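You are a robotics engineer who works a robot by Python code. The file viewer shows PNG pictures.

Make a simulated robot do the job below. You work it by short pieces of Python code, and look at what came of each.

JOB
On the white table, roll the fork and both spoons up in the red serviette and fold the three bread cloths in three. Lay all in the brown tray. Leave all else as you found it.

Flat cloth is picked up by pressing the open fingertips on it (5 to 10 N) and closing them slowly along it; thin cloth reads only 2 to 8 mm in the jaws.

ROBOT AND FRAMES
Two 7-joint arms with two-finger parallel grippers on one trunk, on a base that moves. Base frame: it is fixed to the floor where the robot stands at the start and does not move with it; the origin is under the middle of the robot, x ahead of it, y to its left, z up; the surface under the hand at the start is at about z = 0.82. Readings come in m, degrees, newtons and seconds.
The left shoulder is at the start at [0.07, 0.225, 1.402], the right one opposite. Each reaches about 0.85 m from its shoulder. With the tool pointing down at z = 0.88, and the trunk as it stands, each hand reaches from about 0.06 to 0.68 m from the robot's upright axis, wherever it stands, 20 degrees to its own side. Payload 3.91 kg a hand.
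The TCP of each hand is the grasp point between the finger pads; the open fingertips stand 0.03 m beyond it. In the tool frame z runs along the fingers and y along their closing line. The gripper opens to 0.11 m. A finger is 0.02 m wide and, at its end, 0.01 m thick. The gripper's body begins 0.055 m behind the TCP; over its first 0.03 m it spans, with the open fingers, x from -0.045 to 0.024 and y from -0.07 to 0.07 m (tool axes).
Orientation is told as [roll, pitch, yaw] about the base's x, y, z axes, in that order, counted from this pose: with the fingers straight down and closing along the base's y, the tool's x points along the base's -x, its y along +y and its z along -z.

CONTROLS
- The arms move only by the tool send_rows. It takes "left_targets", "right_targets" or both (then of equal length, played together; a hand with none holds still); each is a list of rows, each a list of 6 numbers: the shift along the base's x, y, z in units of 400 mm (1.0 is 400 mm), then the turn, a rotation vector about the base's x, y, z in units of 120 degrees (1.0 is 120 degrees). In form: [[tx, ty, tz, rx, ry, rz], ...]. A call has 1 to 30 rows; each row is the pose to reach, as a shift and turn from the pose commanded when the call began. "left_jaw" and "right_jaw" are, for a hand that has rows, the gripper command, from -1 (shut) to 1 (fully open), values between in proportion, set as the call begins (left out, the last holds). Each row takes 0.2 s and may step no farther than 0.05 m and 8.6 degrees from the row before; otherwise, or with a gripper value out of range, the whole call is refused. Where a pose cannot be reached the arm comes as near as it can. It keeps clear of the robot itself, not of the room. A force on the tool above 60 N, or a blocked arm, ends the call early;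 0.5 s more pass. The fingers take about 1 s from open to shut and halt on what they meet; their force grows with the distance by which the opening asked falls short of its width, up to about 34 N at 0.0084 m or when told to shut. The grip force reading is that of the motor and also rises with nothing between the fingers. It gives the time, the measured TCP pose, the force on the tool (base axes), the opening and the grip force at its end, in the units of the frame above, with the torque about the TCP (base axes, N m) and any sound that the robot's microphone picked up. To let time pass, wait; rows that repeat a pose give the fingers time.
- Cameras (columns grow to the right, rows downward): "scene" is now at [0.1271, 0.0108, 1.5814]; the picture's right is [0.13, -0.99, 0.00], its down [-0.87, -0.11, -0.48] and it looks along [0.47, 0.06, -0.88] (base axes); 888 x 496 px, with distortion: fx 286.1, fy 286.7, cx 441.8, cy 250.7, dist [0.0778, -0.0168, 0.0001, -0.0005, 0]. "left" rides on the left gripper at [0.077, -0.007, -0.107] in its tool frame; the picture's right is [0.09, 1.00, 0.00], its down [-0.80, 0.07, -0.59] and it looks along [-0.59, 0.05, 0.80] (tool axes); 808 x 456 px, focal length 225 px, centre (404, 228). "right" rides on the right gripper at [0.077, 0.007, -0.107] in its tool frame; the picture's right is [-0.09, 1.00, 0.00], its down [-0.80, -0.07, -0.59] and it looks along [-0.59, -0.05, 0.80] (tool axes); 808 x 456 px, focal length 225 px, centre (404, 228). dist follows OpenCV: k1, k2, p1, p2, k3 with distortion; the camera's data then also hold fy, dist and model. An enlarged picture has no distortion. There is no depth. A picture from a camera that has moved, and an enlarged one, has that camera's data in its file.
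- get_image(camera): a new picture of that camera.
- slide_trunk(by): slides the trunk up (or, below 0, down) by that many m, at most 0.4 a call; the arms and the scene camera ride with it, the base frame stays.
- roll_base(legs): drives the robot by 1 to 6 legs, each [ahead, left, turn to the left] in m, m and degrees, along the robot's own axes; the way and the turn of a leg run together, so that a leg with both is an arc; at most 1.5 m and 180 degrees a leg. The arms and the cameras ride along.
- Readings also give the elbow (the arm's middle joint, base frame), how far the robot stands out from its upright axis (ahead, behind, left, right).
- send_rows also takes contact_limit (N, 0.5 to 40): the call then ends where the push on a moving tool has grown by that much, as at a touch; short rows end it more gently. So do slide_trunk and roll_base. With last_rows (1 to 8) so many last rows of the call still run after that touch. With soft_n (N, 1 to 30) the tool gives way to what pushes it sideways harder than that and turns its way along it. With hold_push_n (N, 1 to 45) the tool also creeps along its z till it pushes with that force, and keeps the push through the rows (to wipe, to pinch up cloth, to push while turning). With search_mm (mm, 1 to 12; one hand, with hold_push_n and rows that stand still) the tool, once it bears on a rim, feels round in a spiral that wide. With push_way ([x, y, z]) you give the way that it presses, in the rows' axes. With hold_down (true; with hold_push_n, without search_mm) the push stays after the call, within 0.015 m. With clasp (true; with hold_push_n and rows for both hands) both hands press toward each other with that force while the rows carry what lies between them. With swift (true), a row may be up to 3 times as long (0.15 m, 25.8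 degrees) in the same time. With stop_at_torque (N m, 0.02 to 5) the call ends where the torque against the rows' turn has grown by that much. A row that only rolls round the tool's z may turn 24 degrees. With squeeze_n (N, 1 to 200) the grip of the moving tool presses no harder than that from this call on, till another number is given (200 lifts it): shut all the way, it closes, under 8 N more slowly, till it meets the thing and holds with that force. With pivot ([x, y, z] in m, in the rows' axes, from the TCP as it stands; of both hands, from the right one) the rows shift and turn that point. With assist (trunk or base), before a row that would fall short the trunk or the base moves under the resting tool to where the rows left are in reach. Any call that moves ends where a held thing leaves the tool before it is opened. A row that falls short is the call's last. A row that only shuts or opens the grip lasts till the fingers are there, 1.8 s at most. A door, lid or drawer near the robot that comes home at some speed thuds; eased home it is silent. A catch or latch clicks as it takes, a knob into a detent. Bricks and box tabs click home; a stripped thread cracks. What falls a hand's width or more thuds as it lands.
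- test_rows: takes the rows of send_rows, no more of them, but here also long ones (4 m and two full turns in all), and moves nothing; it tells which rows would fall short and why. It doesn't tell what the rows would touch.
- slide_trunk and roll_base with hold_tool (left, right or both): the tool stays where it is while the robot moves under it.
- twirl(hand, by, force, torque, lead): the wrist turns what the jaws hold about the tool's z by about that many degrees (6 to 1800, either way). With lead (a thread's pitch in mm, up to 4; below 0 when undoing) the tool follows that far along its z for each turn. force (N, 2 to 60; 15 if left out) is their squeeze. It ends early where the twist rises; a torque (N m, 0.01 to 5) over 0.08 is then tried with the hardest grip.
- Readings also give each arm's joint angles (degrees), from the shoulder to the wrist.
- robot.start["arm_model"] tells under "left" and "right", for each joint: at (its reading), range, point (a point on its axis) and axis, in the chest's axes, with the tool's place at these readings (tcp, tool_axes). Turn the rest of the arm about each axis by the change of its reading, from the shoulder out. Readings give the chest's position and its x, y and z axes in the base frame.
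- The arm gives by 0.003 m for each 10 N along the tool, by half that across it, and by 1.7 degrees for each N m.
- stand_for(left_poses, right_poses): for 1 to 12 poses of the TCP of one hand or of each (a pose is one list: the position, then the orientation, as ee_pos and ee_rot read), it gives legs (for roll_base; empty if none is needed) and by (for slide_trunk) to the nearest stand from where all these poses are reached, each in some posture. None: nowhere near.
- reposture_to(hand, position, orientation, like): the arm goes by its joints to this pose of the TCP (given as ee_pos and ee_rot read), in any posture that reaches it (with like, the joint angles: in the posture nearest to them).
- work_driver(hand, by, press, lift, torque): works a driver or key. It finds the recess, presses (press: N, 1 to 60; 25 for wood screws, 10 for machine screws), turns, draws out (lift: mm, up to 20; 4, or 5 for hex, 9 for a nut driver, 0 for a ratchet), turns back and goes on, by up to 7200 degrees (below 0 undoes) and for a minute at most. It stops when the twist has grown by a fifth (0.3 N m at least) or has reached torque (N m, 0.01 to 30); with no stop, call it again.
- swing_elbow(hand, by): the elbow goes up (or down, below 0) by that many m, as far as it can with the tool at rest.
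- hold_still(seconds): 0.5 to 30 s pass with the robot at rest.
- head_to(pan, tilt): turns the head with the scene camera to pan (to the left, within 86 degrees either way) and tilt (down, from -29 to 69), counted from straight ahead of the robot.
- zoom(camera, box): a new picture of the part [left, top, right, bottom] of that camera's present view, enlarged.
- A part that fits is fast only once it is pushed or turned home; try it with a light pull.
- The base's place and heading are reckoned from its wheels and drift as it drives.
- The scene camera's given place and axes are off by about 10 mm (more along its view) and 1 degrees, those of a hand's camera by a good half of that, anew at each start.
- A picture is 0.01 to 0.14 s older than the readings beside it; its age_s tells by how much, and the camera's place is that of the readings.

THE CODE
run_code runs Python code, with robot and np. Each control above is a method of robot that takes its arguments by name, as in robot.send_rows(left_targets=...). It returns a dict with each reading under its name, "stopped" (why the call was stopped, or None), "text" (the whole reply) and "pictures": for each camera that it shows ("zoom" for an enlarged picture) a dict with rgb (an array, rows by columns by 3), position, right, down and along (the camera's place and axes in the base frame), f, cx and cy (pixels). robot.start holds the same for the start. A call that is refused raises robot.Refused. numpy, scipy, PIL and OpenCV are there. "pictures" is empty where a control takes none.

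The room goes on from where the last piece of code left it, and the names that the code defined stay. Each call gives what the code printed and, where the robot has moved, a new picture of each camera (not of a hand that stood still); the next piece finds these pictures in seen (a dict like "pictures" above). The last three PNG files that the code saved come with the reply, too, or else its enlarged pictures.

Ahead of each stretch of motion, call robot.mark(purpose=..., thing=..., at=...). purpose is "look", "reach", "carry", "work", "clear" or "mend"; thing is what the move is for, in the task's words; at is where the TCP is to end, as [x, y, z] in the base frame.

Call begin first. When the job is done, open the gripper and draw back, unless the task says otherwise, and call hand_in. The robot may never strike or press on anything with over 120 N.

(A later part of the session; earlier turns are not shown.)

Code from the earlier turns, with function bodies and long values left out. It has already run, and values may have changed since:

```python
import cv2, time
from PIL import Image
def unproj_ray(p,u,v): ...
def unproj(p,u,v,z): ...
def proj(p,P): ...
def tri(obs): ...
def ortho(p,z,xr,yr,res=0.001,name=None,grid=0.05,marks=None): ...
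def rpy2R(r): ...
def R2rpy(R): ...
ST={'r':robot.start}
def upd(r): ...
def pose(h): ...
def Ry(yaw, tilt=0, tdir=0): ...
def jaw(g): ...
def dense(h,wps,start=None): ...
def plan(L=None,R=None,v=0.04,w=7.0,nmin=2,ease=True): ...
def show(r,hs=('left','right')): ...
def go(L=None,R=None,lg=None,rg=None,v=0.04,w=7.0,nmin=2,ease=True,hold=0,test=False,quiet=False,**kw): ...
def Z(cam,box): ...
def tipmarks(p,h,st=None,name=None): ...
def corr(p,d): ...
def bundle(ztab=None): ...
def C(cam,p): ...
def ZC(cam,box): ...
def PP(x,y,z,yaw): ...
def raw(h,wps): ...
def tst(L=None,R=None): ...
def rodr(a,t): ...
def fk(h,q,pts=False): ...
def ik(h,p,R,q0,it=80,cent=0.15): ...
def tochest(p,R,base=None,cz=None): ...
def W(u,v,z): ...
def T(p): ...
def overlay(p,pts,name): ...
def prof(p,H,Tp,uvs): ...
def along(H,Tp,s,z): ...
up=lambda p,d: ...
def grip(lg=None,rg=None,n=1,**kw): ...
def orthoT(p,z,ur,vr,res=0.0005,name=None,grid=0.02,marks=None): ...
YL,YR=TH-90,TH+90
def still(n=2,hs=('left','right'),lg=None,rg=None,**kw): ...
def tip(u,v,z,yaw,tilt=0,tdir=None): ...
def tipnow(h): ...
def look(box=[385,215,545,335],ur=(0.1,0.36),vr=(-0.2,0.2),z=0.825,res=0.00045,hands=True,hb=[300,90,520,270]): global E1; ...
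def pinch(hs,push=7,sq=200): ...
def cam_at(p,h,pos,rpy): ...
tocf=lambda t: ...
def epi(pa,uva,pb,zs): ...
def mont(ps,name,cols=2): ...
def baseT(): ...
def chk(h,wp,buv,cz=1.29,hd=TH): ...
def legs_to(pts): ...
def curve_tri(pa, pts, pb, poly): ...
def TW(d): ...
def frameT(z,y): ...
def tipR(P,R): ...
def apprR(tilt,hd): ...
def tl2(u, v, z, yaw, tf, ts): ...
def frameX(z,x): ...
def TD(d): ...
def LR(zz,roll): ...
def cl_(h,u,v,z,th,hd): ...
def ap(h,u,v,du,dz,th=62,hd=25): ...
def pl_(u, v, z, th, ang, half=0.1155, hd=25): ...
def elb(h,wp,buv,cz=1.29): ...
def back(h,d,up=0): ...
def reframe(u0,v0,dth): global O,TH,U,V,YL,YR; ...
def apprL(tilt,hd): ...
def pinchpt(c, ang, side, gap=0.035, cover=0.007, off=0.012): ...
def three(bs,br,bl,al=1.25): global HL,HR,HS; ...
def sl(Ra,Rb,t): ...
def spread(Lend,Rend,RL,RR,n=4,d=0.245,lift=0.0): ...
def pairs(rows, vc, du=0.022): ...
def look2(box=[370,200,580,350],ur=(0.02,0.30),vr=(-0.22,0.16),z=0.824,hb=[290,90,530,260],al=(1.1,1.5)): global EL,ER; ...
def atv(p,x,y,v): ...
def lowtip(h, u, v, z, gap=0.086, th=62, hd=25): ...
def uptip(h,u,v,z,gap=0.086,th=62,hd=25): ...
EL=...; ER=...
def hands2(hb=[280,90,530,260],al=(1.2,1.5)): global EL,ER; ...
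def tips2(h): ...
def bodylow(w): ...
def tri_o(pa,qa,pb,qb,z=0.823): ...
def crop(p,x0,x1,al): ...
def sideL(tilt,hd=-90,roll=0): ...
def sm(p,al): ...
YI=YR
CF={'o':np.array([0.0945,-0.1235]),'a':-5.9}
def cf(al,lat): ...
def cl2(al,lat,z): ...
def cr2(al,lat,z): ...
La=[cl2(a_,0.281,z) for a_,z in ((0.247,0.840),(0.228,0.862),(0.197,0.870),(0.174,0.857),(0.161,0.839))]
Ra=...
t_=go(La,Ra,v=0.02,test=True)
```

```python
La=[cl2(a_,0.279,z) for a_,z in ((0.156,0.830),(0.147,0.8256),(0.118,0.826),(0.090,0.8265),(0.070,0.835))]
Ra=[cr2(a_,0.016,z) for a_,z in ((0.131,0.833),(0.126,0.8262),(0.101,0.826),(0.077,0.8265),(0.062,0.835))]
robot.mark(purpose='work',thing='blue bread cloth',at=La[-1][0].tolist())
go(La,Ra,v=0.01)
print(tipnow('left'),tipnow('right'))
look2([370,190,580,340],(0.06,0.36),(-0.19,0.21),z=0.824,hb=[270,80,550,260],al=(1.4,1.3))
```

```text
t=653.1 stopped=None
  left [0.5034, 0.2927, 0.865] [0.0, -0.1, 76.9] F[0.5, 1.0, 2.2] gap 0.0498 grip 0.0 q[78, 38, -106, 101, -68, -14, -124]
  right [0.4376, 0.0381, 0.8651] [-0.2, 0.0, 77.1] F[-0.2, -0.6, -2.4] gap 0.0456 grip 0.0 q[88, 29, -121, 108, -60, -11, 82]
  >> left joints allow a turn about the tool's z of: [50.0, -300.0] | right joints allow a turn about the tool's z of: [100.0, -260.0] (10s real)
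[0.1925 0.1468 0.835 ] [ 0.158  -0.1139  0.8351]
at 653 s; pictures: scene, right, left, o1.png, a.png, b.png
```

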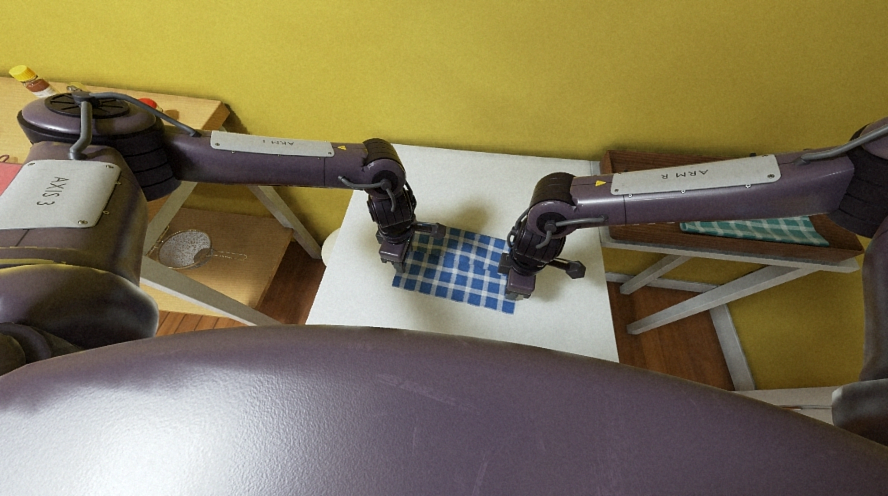

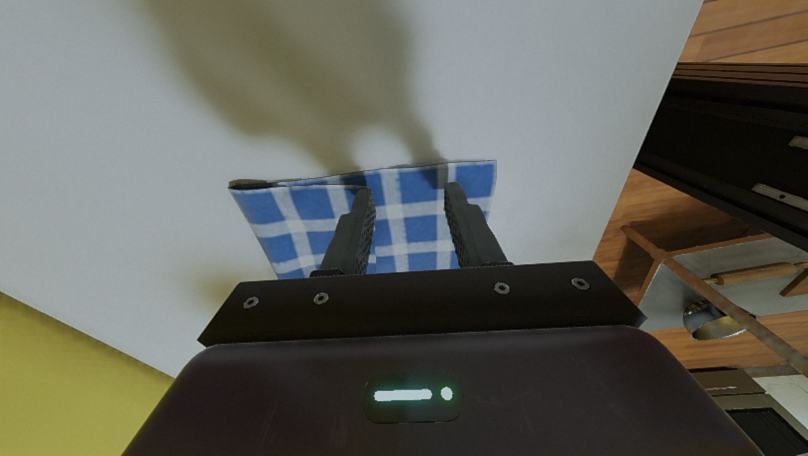

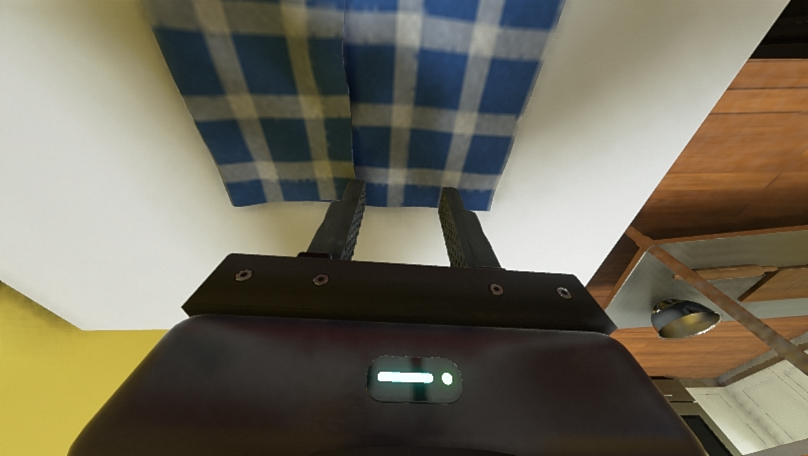

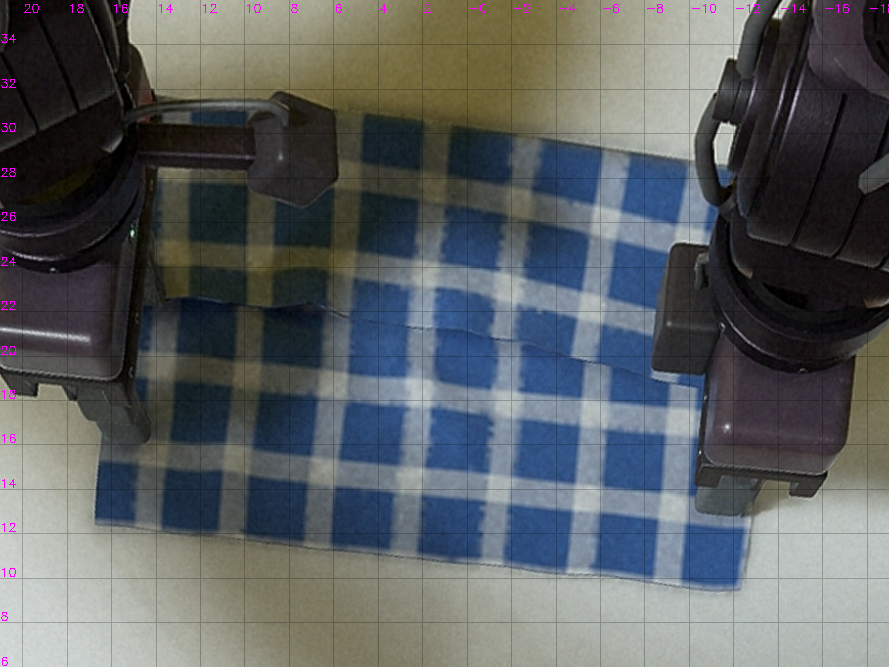

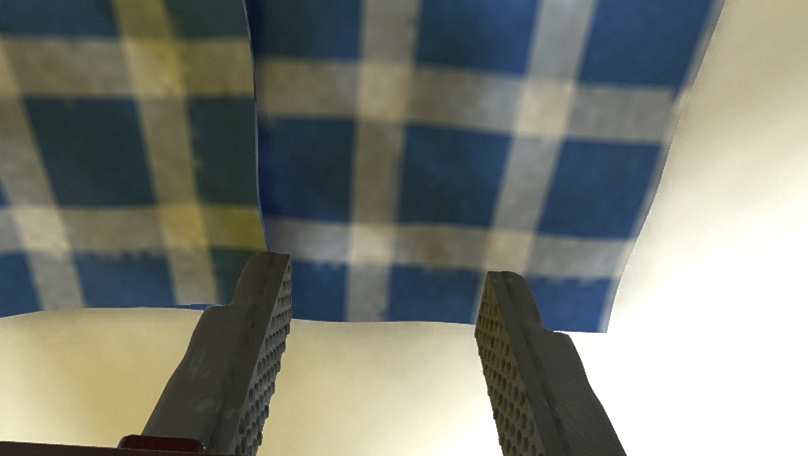

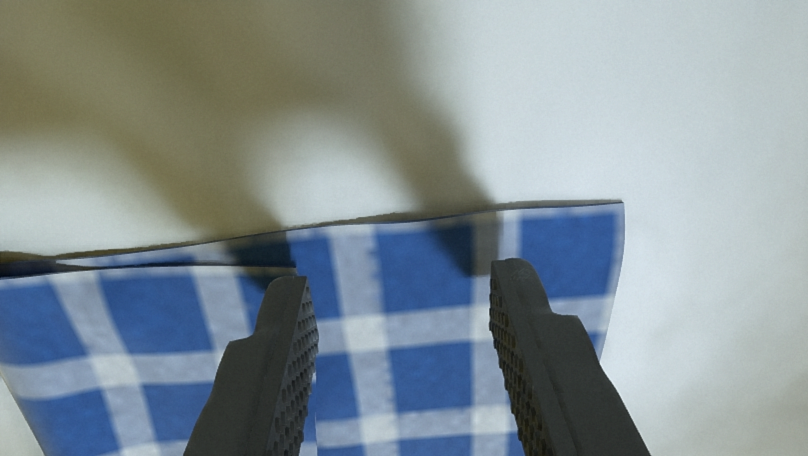

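```python
def tocf(P):
    a=np.radians(CF['a']);d=np.array(P[:2])-CF['o'];return np.array([d@[np.cos(a),np.sin(a)],d@[-np.sin(a),np.cos(a)]]).round(4)
cl_pts=[tocf(T(unproj(EL,*q,0.822))) for q in ((607,332),(632,250),(430,321))];cr_pts=[tocf(T(unproj(ER,*q,0.822))) for q in ((623,203),(619,280),(480,212))]
print(cl_pts,cr_pts)
aL=(cl_pts[0][0]+cl_pts[1][0])/2+0.008+0.0175;lL=cl_pts[0][1]-0.012
aR=(cr_pts[0][0]+cr_pts[1][0])/2+0.008+0.0175;lR=(cr_pts[0][1]+cr_pts[2][1])/2+0.012
print(aL,lL,aR,lR)
La=[cl2(aL+0.012,lL,0.835),cl2(aL,lL,0.829),cl2(aL,lL,0.8235)]
Ra=[cr2(aR+0.010,lR,0.835),cr2(aR,lR,0.829),cr2(aR,lR,0.8235)]
if abs(aL-0.0255)<0.006 and abs(aR-0.0255)<0.006:
    robot.mark(purpose='reach',thing='blue bread cloth',at=La[-1][0].tolist())
    go(La,Ra,lg=0.035,rg=0.035,v=0.01,hold=1)
    pinch(('left','right'),push=9)
    print(tocf(tipnow('left')),tocf(tipnow('right')))
    look2([370,190,580,340],(0.06,0.36),(-0.19,0.21),z=0.824,hb=[290,90,530,260],al=(1.4,1.3))
```

```text
[array([0.0008, 0.2937]), array([0.0023, 0.2666]), array([0.0557, 0.2942])] [array([ 0.0032, -0.0009]), array([0.0008, 0.0216]), array([ 0.0403, -0.0016])]
0.02705 0.2817 0.027500000000000004 0.010750000000000001
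t=654.7 stopped=None
  left [0.4631, 0.3052, 0.8534] [0.1, -0.1, 76.9] F[1.8, 2.1, -0.2] gap 0.035 grip 0.1 q[76, 41, -108, 108, -67, -19, -121]
  right [0.4026, 0.0407, 0.8534] [-0.2, 0.1, 77.1] F[0.3, 2.5, 1.1] gap 0.0346 grip 0.1 q[87, 30, -123, 112, -58, -16, 85]
  >> left joints allow a turn about the tool's z of: [60.0, -300.0] | right joints allow a turn about the tool's z of: [90.0, -270.0] (3s real)
t=655.7 stopped=None
  left [0.4628, 0.305, 0.8517] [-0.2, -0.1, 77.2] F[2.5, 3.2, 12.3] gap 0.035 grip 0.1 q[75, 41, -108, 108, -67, -19, -121]
  right [0.4024, 0.0408, 0.8519] [-0.2, 0.1, 77.1] F[1.3, 1.6, 9.4] gap 0.0346 grip 0.2 q[86, 30, -123, 112, -58, -16, 85]
t=660.9 stopped=None
  left [0.4632, 0.3045, 0.8519] [-0.3, -0.1, 77.1] F[3.6, 1.5, 9.5] gap 0.0023 grip 34.3 q[75, 41, -108, 108, -67, -19, -121]
  right [0.4033, 0.0409, 0.852] [-0.1, 0.0, 77.2] F[2.5, 0.6, 9.0] gap 0.003 grip 6.2 q[86, 30, -123, 112, -58, -16, 84]
[0.028  0.2815] [0.0281 0.0112]
at 661 s; pictures: scene, right, left, o1.png, a.png, b.png
```

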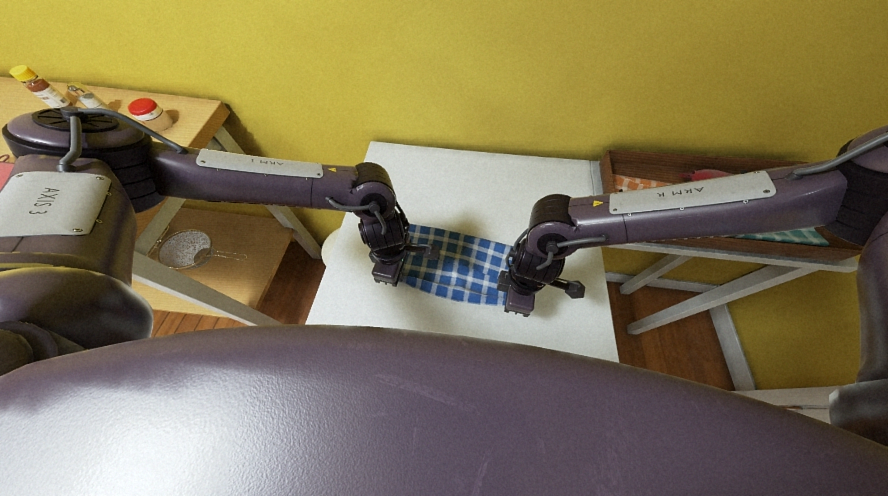

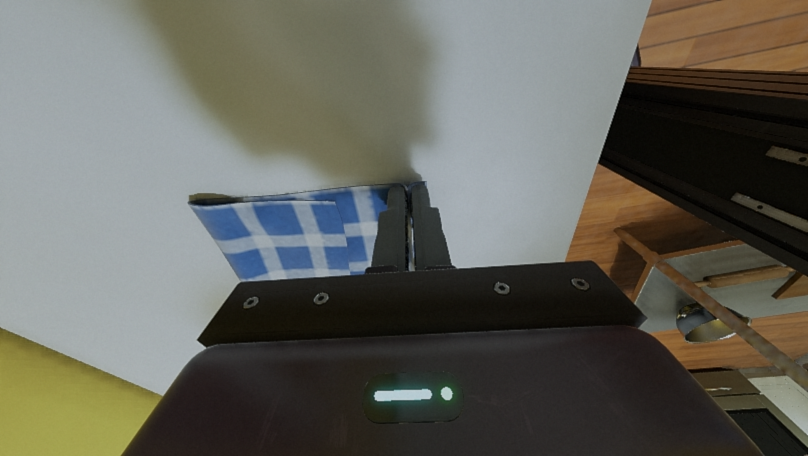

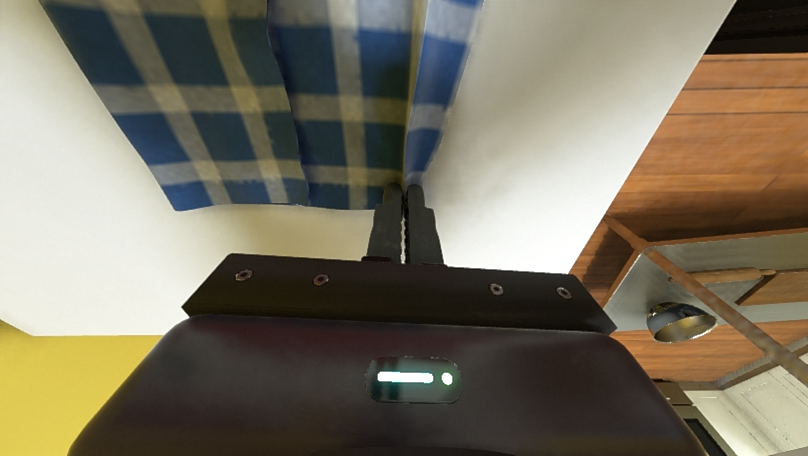

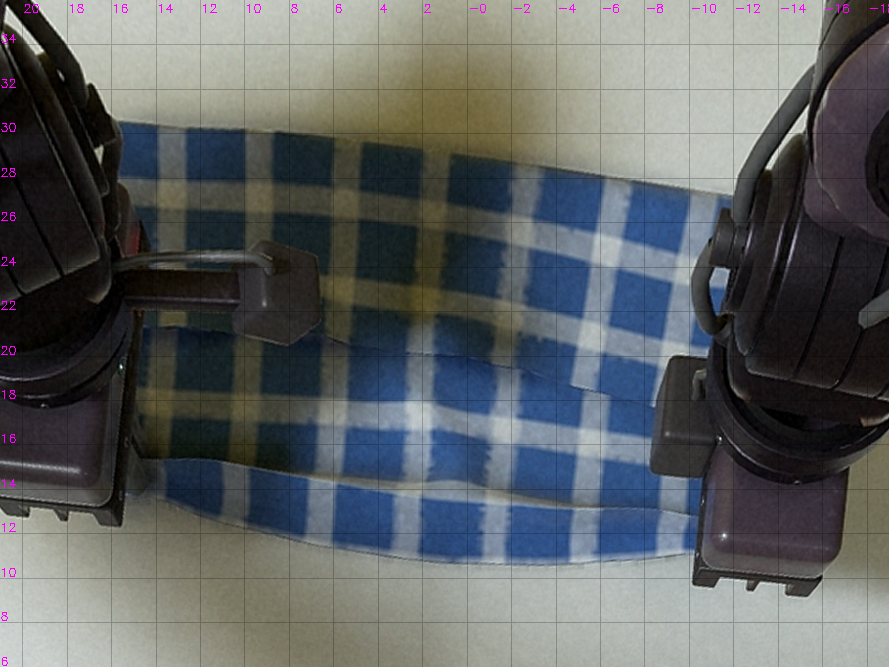

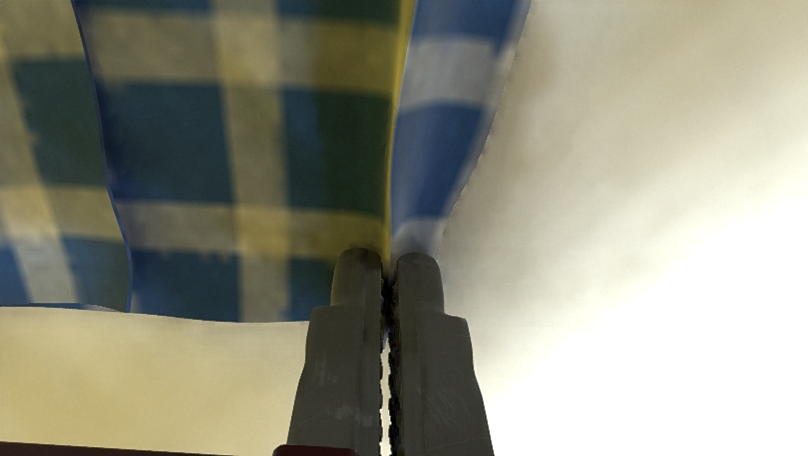

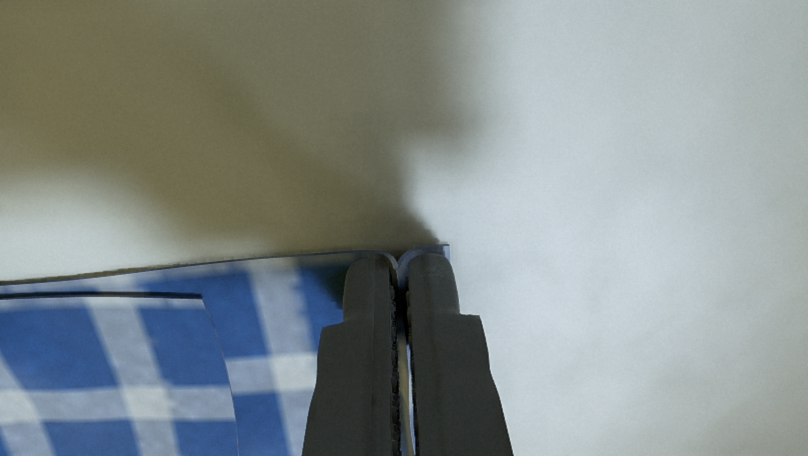

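```python
La=[cl2(a_,0.2805,z) for a_,z in ((0.034,0.843),(0.054,0.864),(0.082,0.873),(0.112,0.863),(0.133,0.842))]
Ra=[cr2(a_,0.0125,z) for a_,z in ((0.033,0.841),(0.051,0.859),(0.076,0.867),(0.102,0.859),(0.121,0.842))]
robot.mark(purpose='work',thing='blue bread cloth',at=La[-1][0].tolist())
go(La,Ra,v=0.016)
print(tocf(tipnow('left')),tocf(tipnow('right')),tipnow('left')[2],tipnow('right')[2])
look2([370,190,580,340],(0.10,0.36),(-0.19,0.21),z=0.826,hb=[290,90,530,260],al=(1.4,1.3))
```

```text
t=663.4 stopped=None
  left [0.5646, 0.2801, 0.8687] [0.0, -0.2, 77.0] F[2.6, 1.5, -1.5] gap 0.0023 grip 34.5 q[79, 32, -104, 87, -69, -9, -130]
  right [0.4932, 0.0212, 0.8703] [0.2, 0.1, 77.2] F[0.4, -0.1, 1.8] gap 0.0027 grip 6.5 q[90, 28, -120, 98, -60, -4, 74]
  >> left joints allow a turn about the tool's z of: [60.0, -310.0] | right joints allow a turn about the tool's z of: [110.0, -260.0] (10s real)
[0.1321 0.2803] [0.12   0.0119] 0.8387001827702664 0.8403002284625892
at 663 s; pictures: scene, right, left, o1.png, a.png, b.png
```

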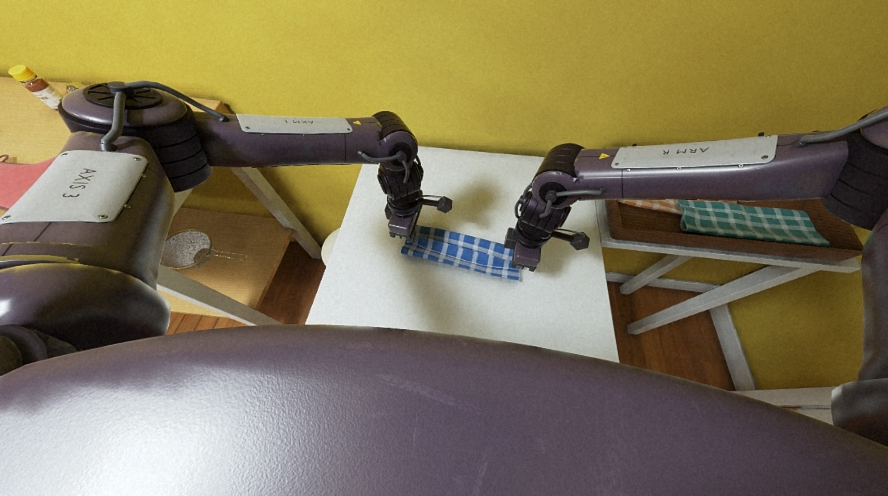

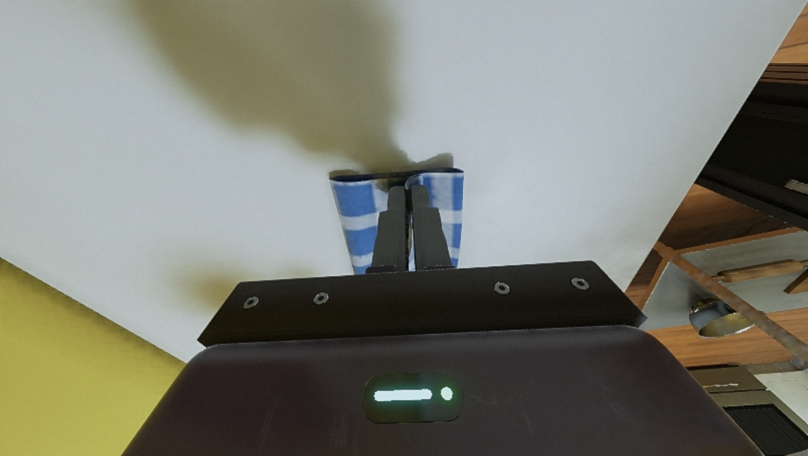

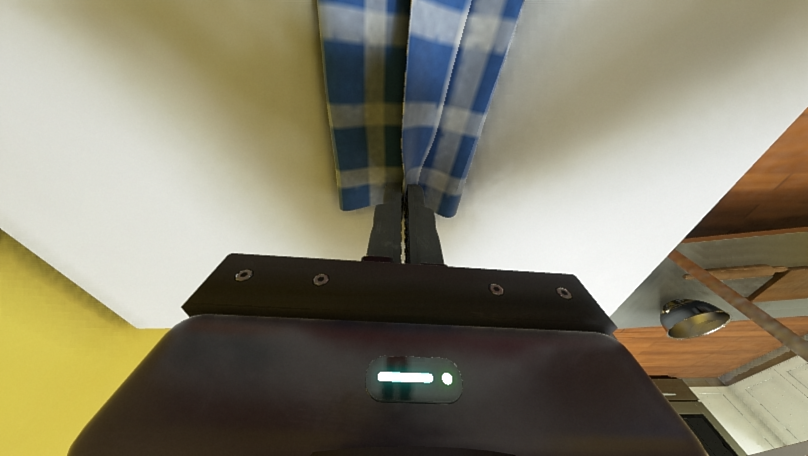

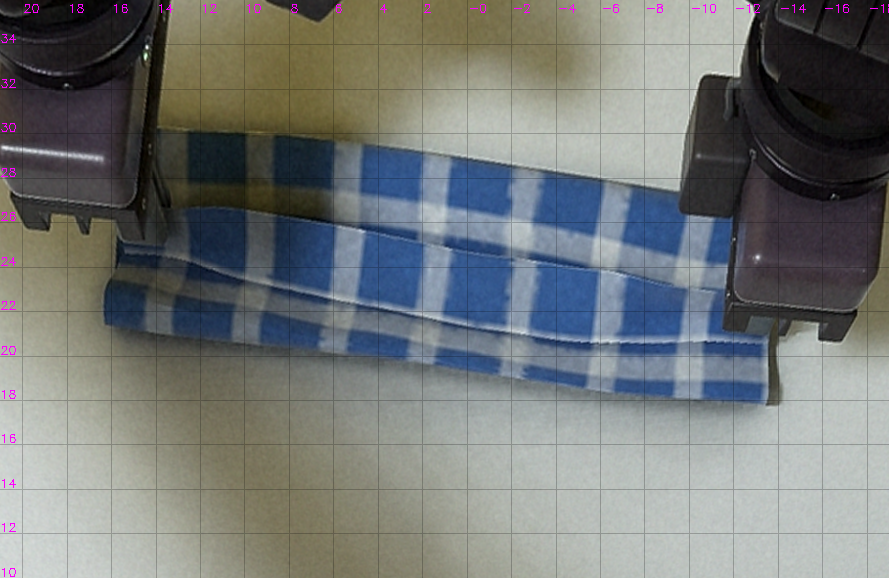

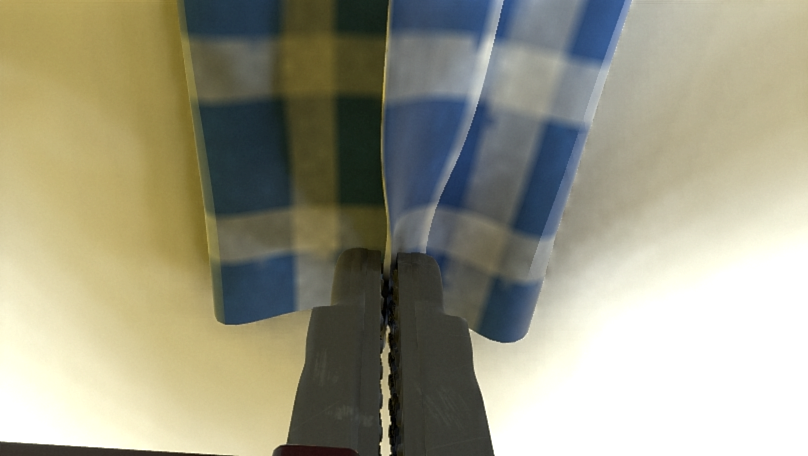

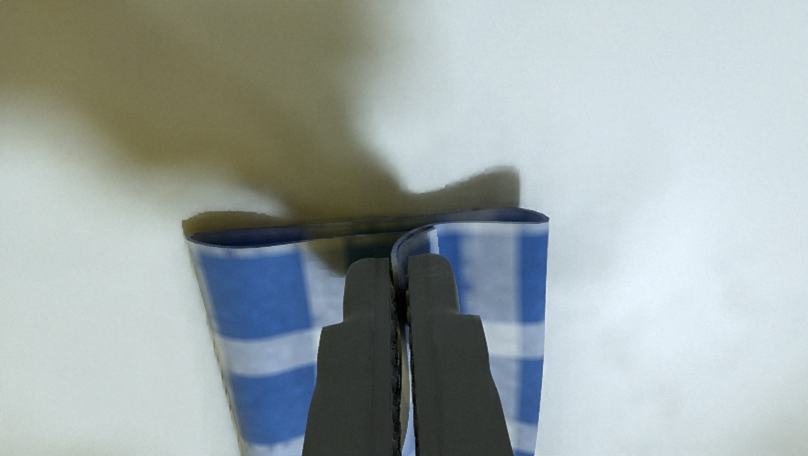

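```python
grip(0.05,0.05)
look2([370,190,580,340],(0.10,0.36),(-0.19,0.21),z=0.826,hb=[290,90,530,260],al=(1.4,1.3))
```

```text
t=664.5 stopped=None
  left [0.565, 0.2807, 0.8685] [0.2, -0.1, 77.1] F[2.5, 1.0, -1.7] gap 0.0498 grip 0.0 q[79, 32, -104, 87, -69, -9, -131]
  right [0.4934, 0.0211, 0.8705] [0.3, 0.1, 77.2] F[1.0, 1.2, 1.1] gap 0.0498 grip 0.0 q[90, 28, -120, 97, -60, -4, 74]
at 665 s; pictures: scene, right, left, o1.png, a.png, b.png
```

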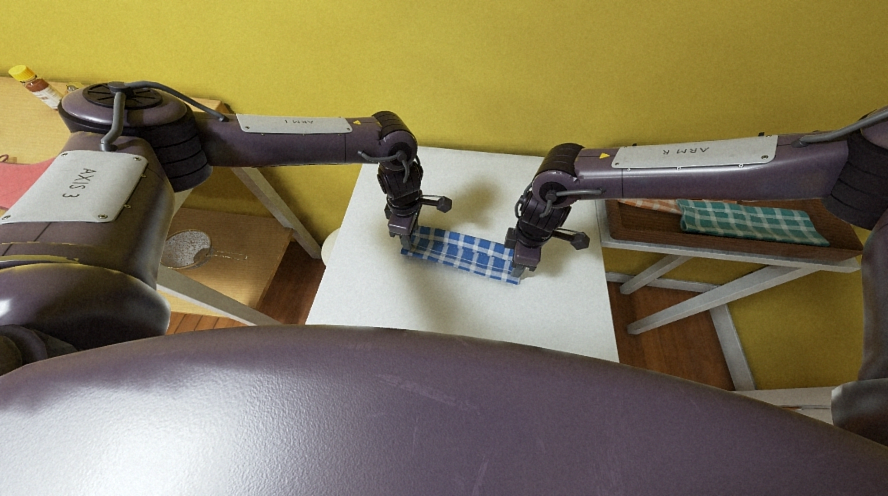

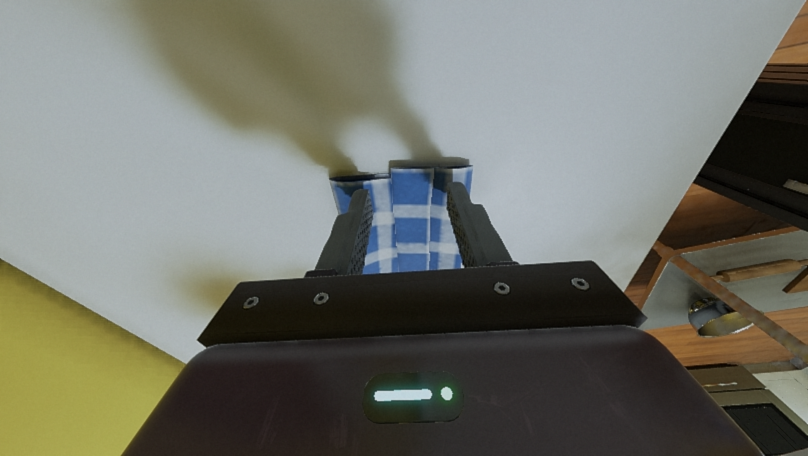

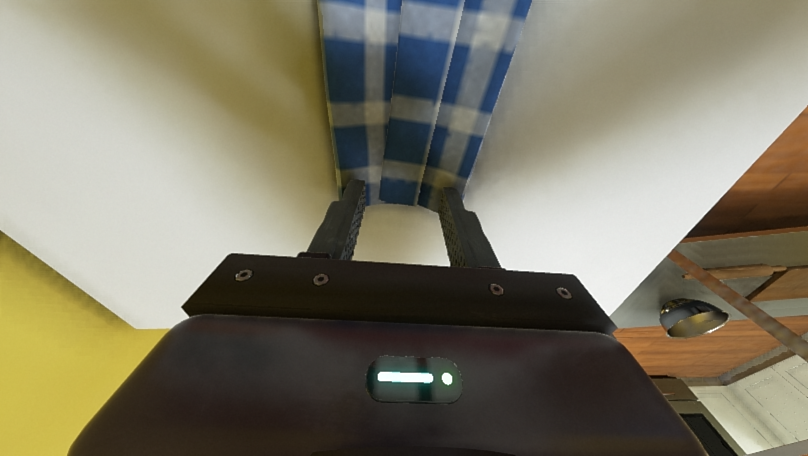

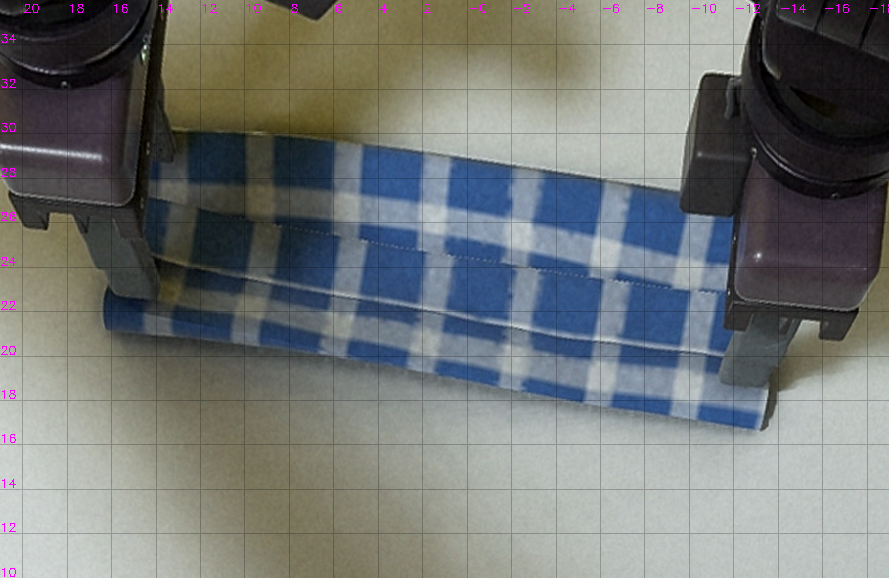

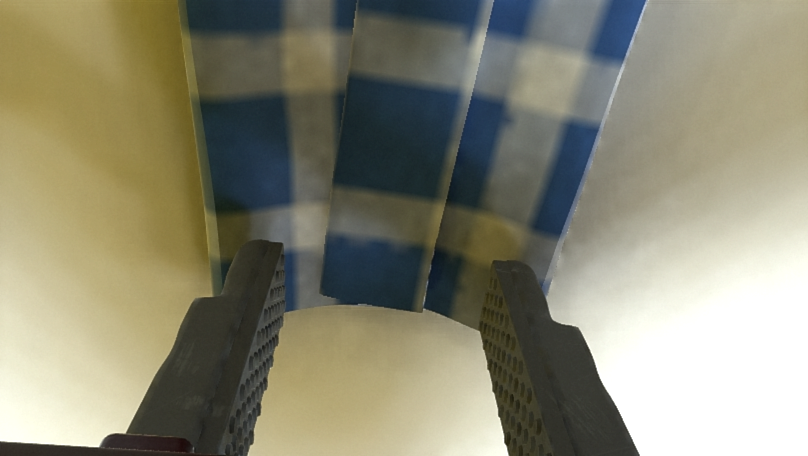

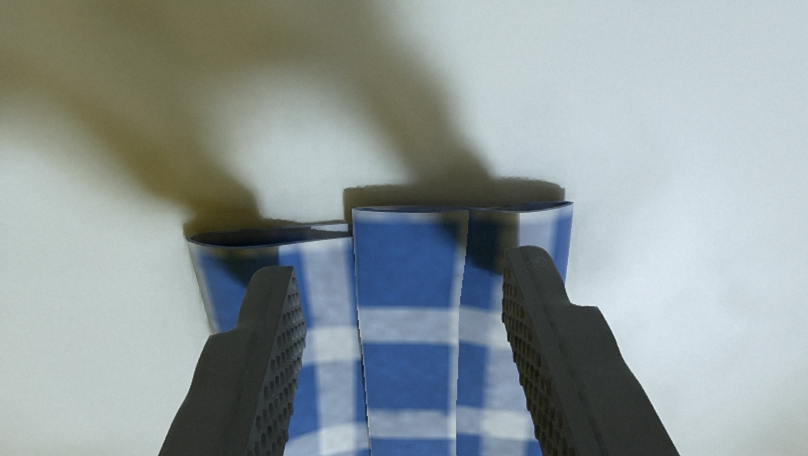

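```python
S3=ZC('scene',[480,245,530,290]);S4=ZC('scene',[398,222,448,267])
Image.fromarray(np.vstack([cv2.convertScaleAbs(S3['rgb'],alpha=1.3),cv2.convertScaleAbs(S4['rgb'],alpha=1.9)])).save('a.png')
R3=ZC('right',[385,150,485,235]);L3=ZC('left',[375,110,495,215])
Image.fromarray(np.vstack([cv2.convertScaleAbs(R3['rgb'],alpha=1.7),cv2.convertScaleAbs(L3['rgb'],alpha=1.9)])).save('b.png')
```

```text
at 665 s; pictures: a.png, b.png
```

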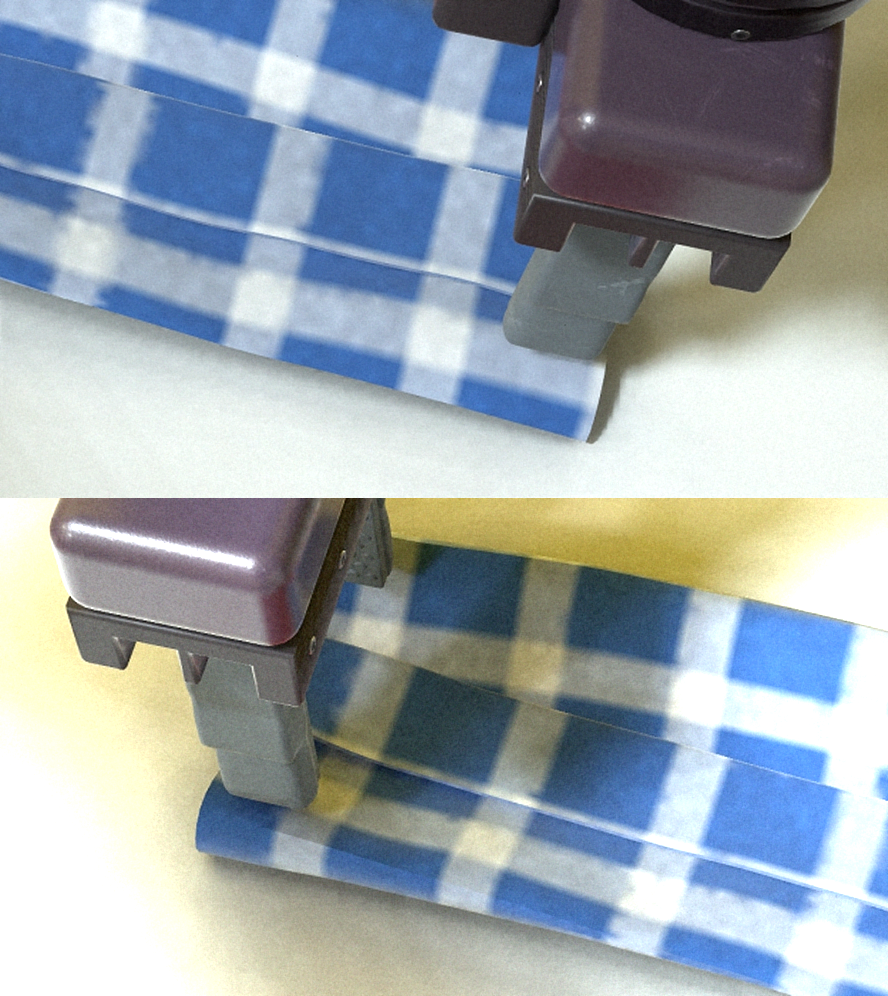

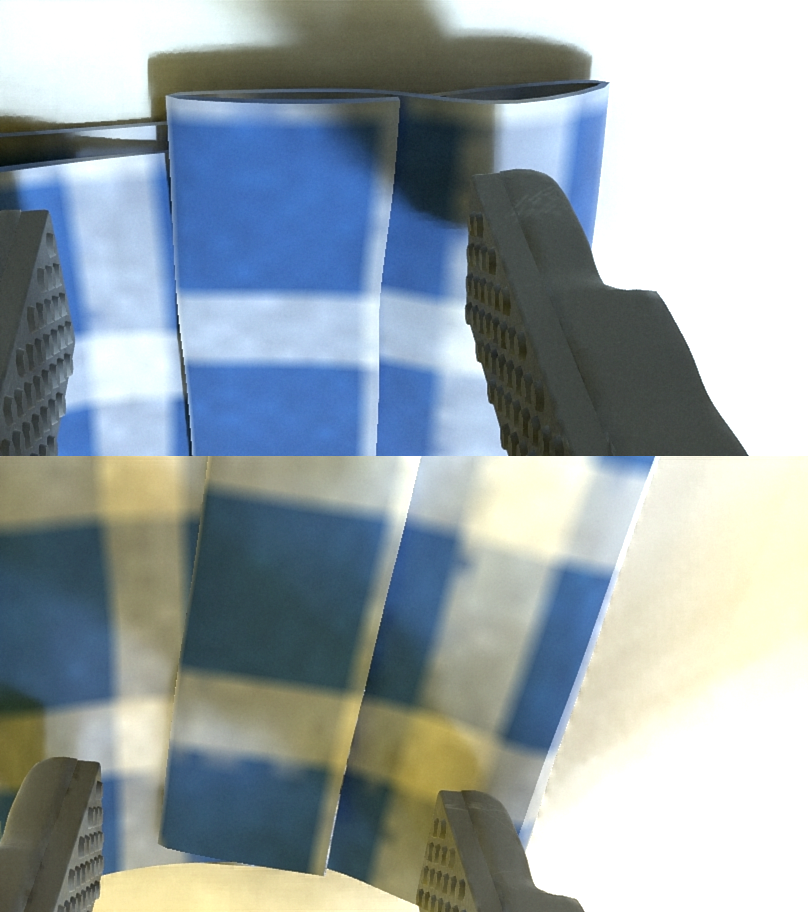

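```python
def tc(obs):
    X,e=tri(obs);return tocf(T(X)),round(X[2],4),np.round(np.abs(e).max(),1)
print('R hem edge',tc([(S3,477,283),(R3,380,293)]),tc([(S3,423,271),(R3,378,366)]))
print('R little crease',tc([(S3,502,176),(R3,178,293)]),tc([(S3,450,165),(R3,185,365)]))
print('R flap stripe',tc([(S3,468,318),(R3,445,305)]))
print('L hem edge',tc([(S4,372,762-498),(L3,362,692-456)]),tc([(S4,490,794-498),(L3,402,520-456)]))
print('L little crease',tc([(S4,411,668-498),(L3,181,668-456)]))
print('L flap stripe',tc([(S4,366,788-498),(L3,410,708-456)]))
```

```text
R hem edge (array([0.1045, 0.0265]), np.float64(0.8252), np.float64(0.9)) (array([0.1048, 0.0387]), np.float64(0.8254), np.float64(2.1))
R little crease (array([0.133 , 0.0244]), np.float64(0.8241), np.float64(2.4)) (array([0.133 , 0.0363]), np.float64(0.8246), np.float64(3.9))
R flap stripe (array([0.0952, 0.0278]), np.float64(0.827), np.float64(3.2))
L hem edge (array([0.1191, 0.2634]), np.float64(0.8245), np.float64(1.4)) (array([0.1172, 0.236 ]), np.float64(0.8253), np.float64(11.0))
L little crease (array([0.1478, 0.2627]), np.float64(0.8211), np.float64(1.9))
L flap stripe (array([0.1114, 0.2634]), np.float64(0.8268), np.float64(5.2))
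at 665 s; pictures: none, as the robot has not moved
```

```python
pL=cf(0.165,0.260);pR=cf(0.156,0.032);dd=np.linalg.norm(pL-pR);print(pL,pR,dd)
La=[cl2(0.140,0.275,0.85),cl2(0.165,0.260,0.846),cl2(0.165,0.260,0.834),cl2(0.165,0.260,0.8222)]
Ra=[cr2(0.130,0.018,0.85),cr2(0.156,0.032,0.846),cr2(0.156,0.032,0.834),cr2(0.156,0.032,0.8222)]
robot.mark(purpose='reach',thing='blue bread cloth',at=La[-1][0].tolist())
go(La[:1],Ra[:1],v=0.02)
go(La[1:],Ra[1:],lg=0.004,rg=0.004,v=0.01)
print(tipnow('left'),tipnow('right'))
look2([370,190,580,340],(0.10,0.36),(-0.19,0.21),z=0.826,hb=[290,90,530,260],al=(1.4,1.3))
```

```text
[0.2854 0.1182] [ 0.253  -0.1077] 0.22817756243767703
t=665.3 stopped=None
  left [0.5714, 0.2728, 0.88] [0.2, -0.1, 77.1] F[1.2, 2.1, 0.1] gap 0.0498 grip 0.0 q[80, 30, -104, 86, -71, -8, -130]
  right [0.504, 0.0246, 0.8802] [-0.1, 0.0, 77.2] F[1.1, 0.3, 1.0] gap 0.0498 grip 0.0 q[90, 27, -119, 96, -61, -3, 74]
  >> left joints allow a turn about the tool's z of: [60.0, -310.0] | right joints allow a turn about the tool's z of: [110.0, -260.0] (1s real)
t=667.7 stopped=None
  left [0.592, 0.2536, 0.8527] [-0.2, 0.2, 77.1] F[1.0, 2.5, 1.5] gap 0.0038 grip 0.0 q[77, 24, -105, 76, -67, -7, -134]
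  right [0.5337, 0.0336, 0.8529] [0.1, 0.1, 77.2] F[-1.6, 1.3, 2.9] gap 0.0034 grip 0.0 q[87, 21, -121, 85, -58, 0, 71]
  >> left joints allow a turn about the tool's z of: [60.0, -320.0] | right joints allow a turn about the tool's z of: [110.0, -260.0] (7s real)
[0.2852 0.1186 0.8227] [ 0.2538 -0.1068  0.8229]
at 668 s; pictures: scene, right, left, o1.png, a.png, b.png
```

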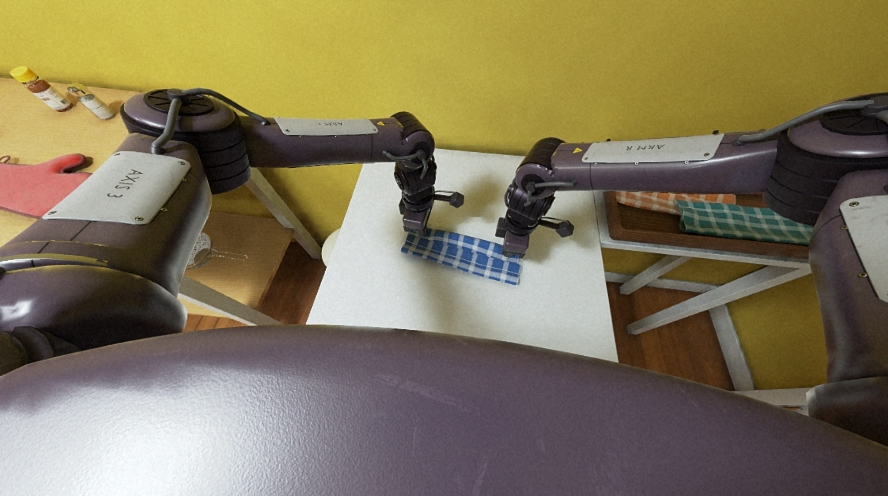

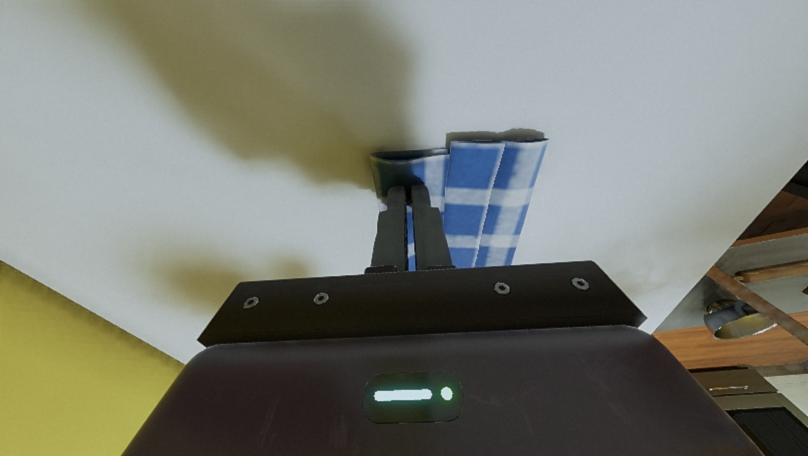

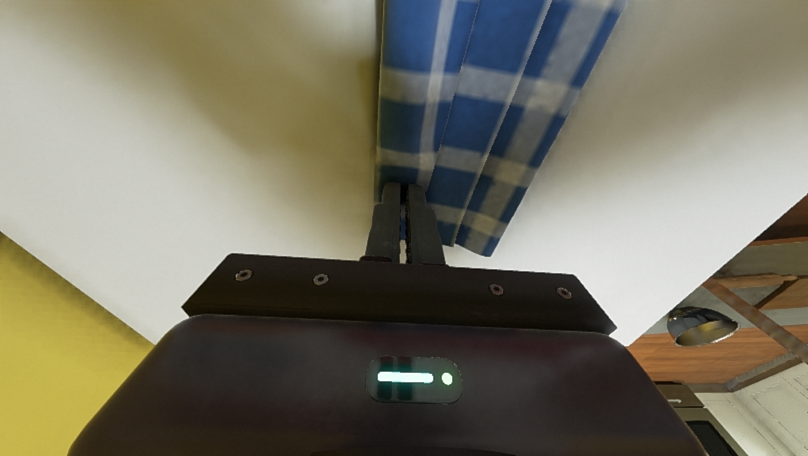

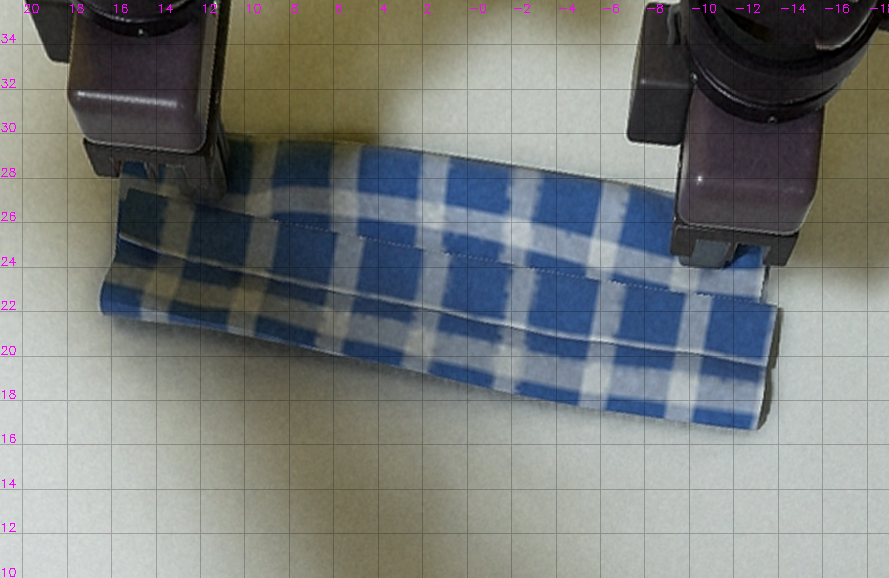

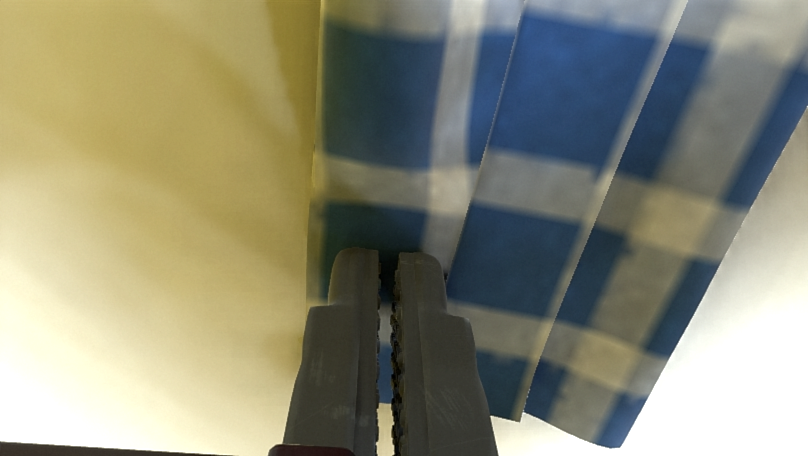

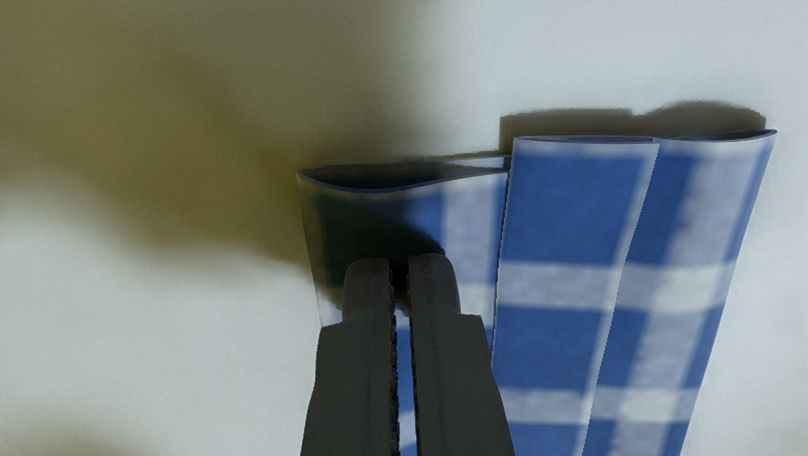

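```python
import inspect
print(baseT()); print(tipnow('left'),tipnow('right'))
print(ST['r']['text'])
```

```text
(array([-0.2266,  0.0027]), -7.1)
[0.2852 0.1186 0.8227] [ 0.2538 -0.1068  0.8229]
clock: 667.7
left_ee_pos: [0.592, 0.2536, 0.8527]
left_ee_rot: [-0.2, 0.2, 77.1]
left_ft_force: [1.0, 2.5, 1.5]
left_moment: [-0.19, 0.27, 0.18]
left_finger_gap: 0.0038
left_grip_force: 0.0
left_joint angles: [77.3, 23.9, -104.9, 75.6, -67.3, -6.6, -133.9]
left_elbow: [0.451, 0.481, 1.229]
right_ee_pos: [0.5337, 0.0336, 0.8529]
right_ee_rot: [0.1, 0.1, 77.2]
right_ft_force: [-1.6, 1.3, 2.9]
right_moment: [-0.18, -0.37, -0.3]
right_finger_gap: 0.0034
right_grip_force: 0.0
right_joint angles: [86.9, 21.0, -120.6, 85.0, -58.2, -0.5, 70.6]
right_elbow: [0.384, -0.16, 1.271]
left joints allow a turn about the tool's z of: [60.0, -320.0]
right joints allow a turn about the tool's z of: [110.0, -260.0]
trunk travel left (down, up): [-0.789, 0.151]
robot x, y, heading: [0.07, 0.2004, -7.1]
stands out: [0.57, 0.26, 0.4, 0.4]
chest position: [0.0756, 0.1963, 1.2961]
chest axes: [[0.9926, -0.1212, -0.0044], [0.1212, 0.9926, -0.0001], [0.0044, -0.0004, 1.0]]
head pan, tilt: [7.3, 61.3]
at 668 s; pictures: none, as the robot has not moved
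```

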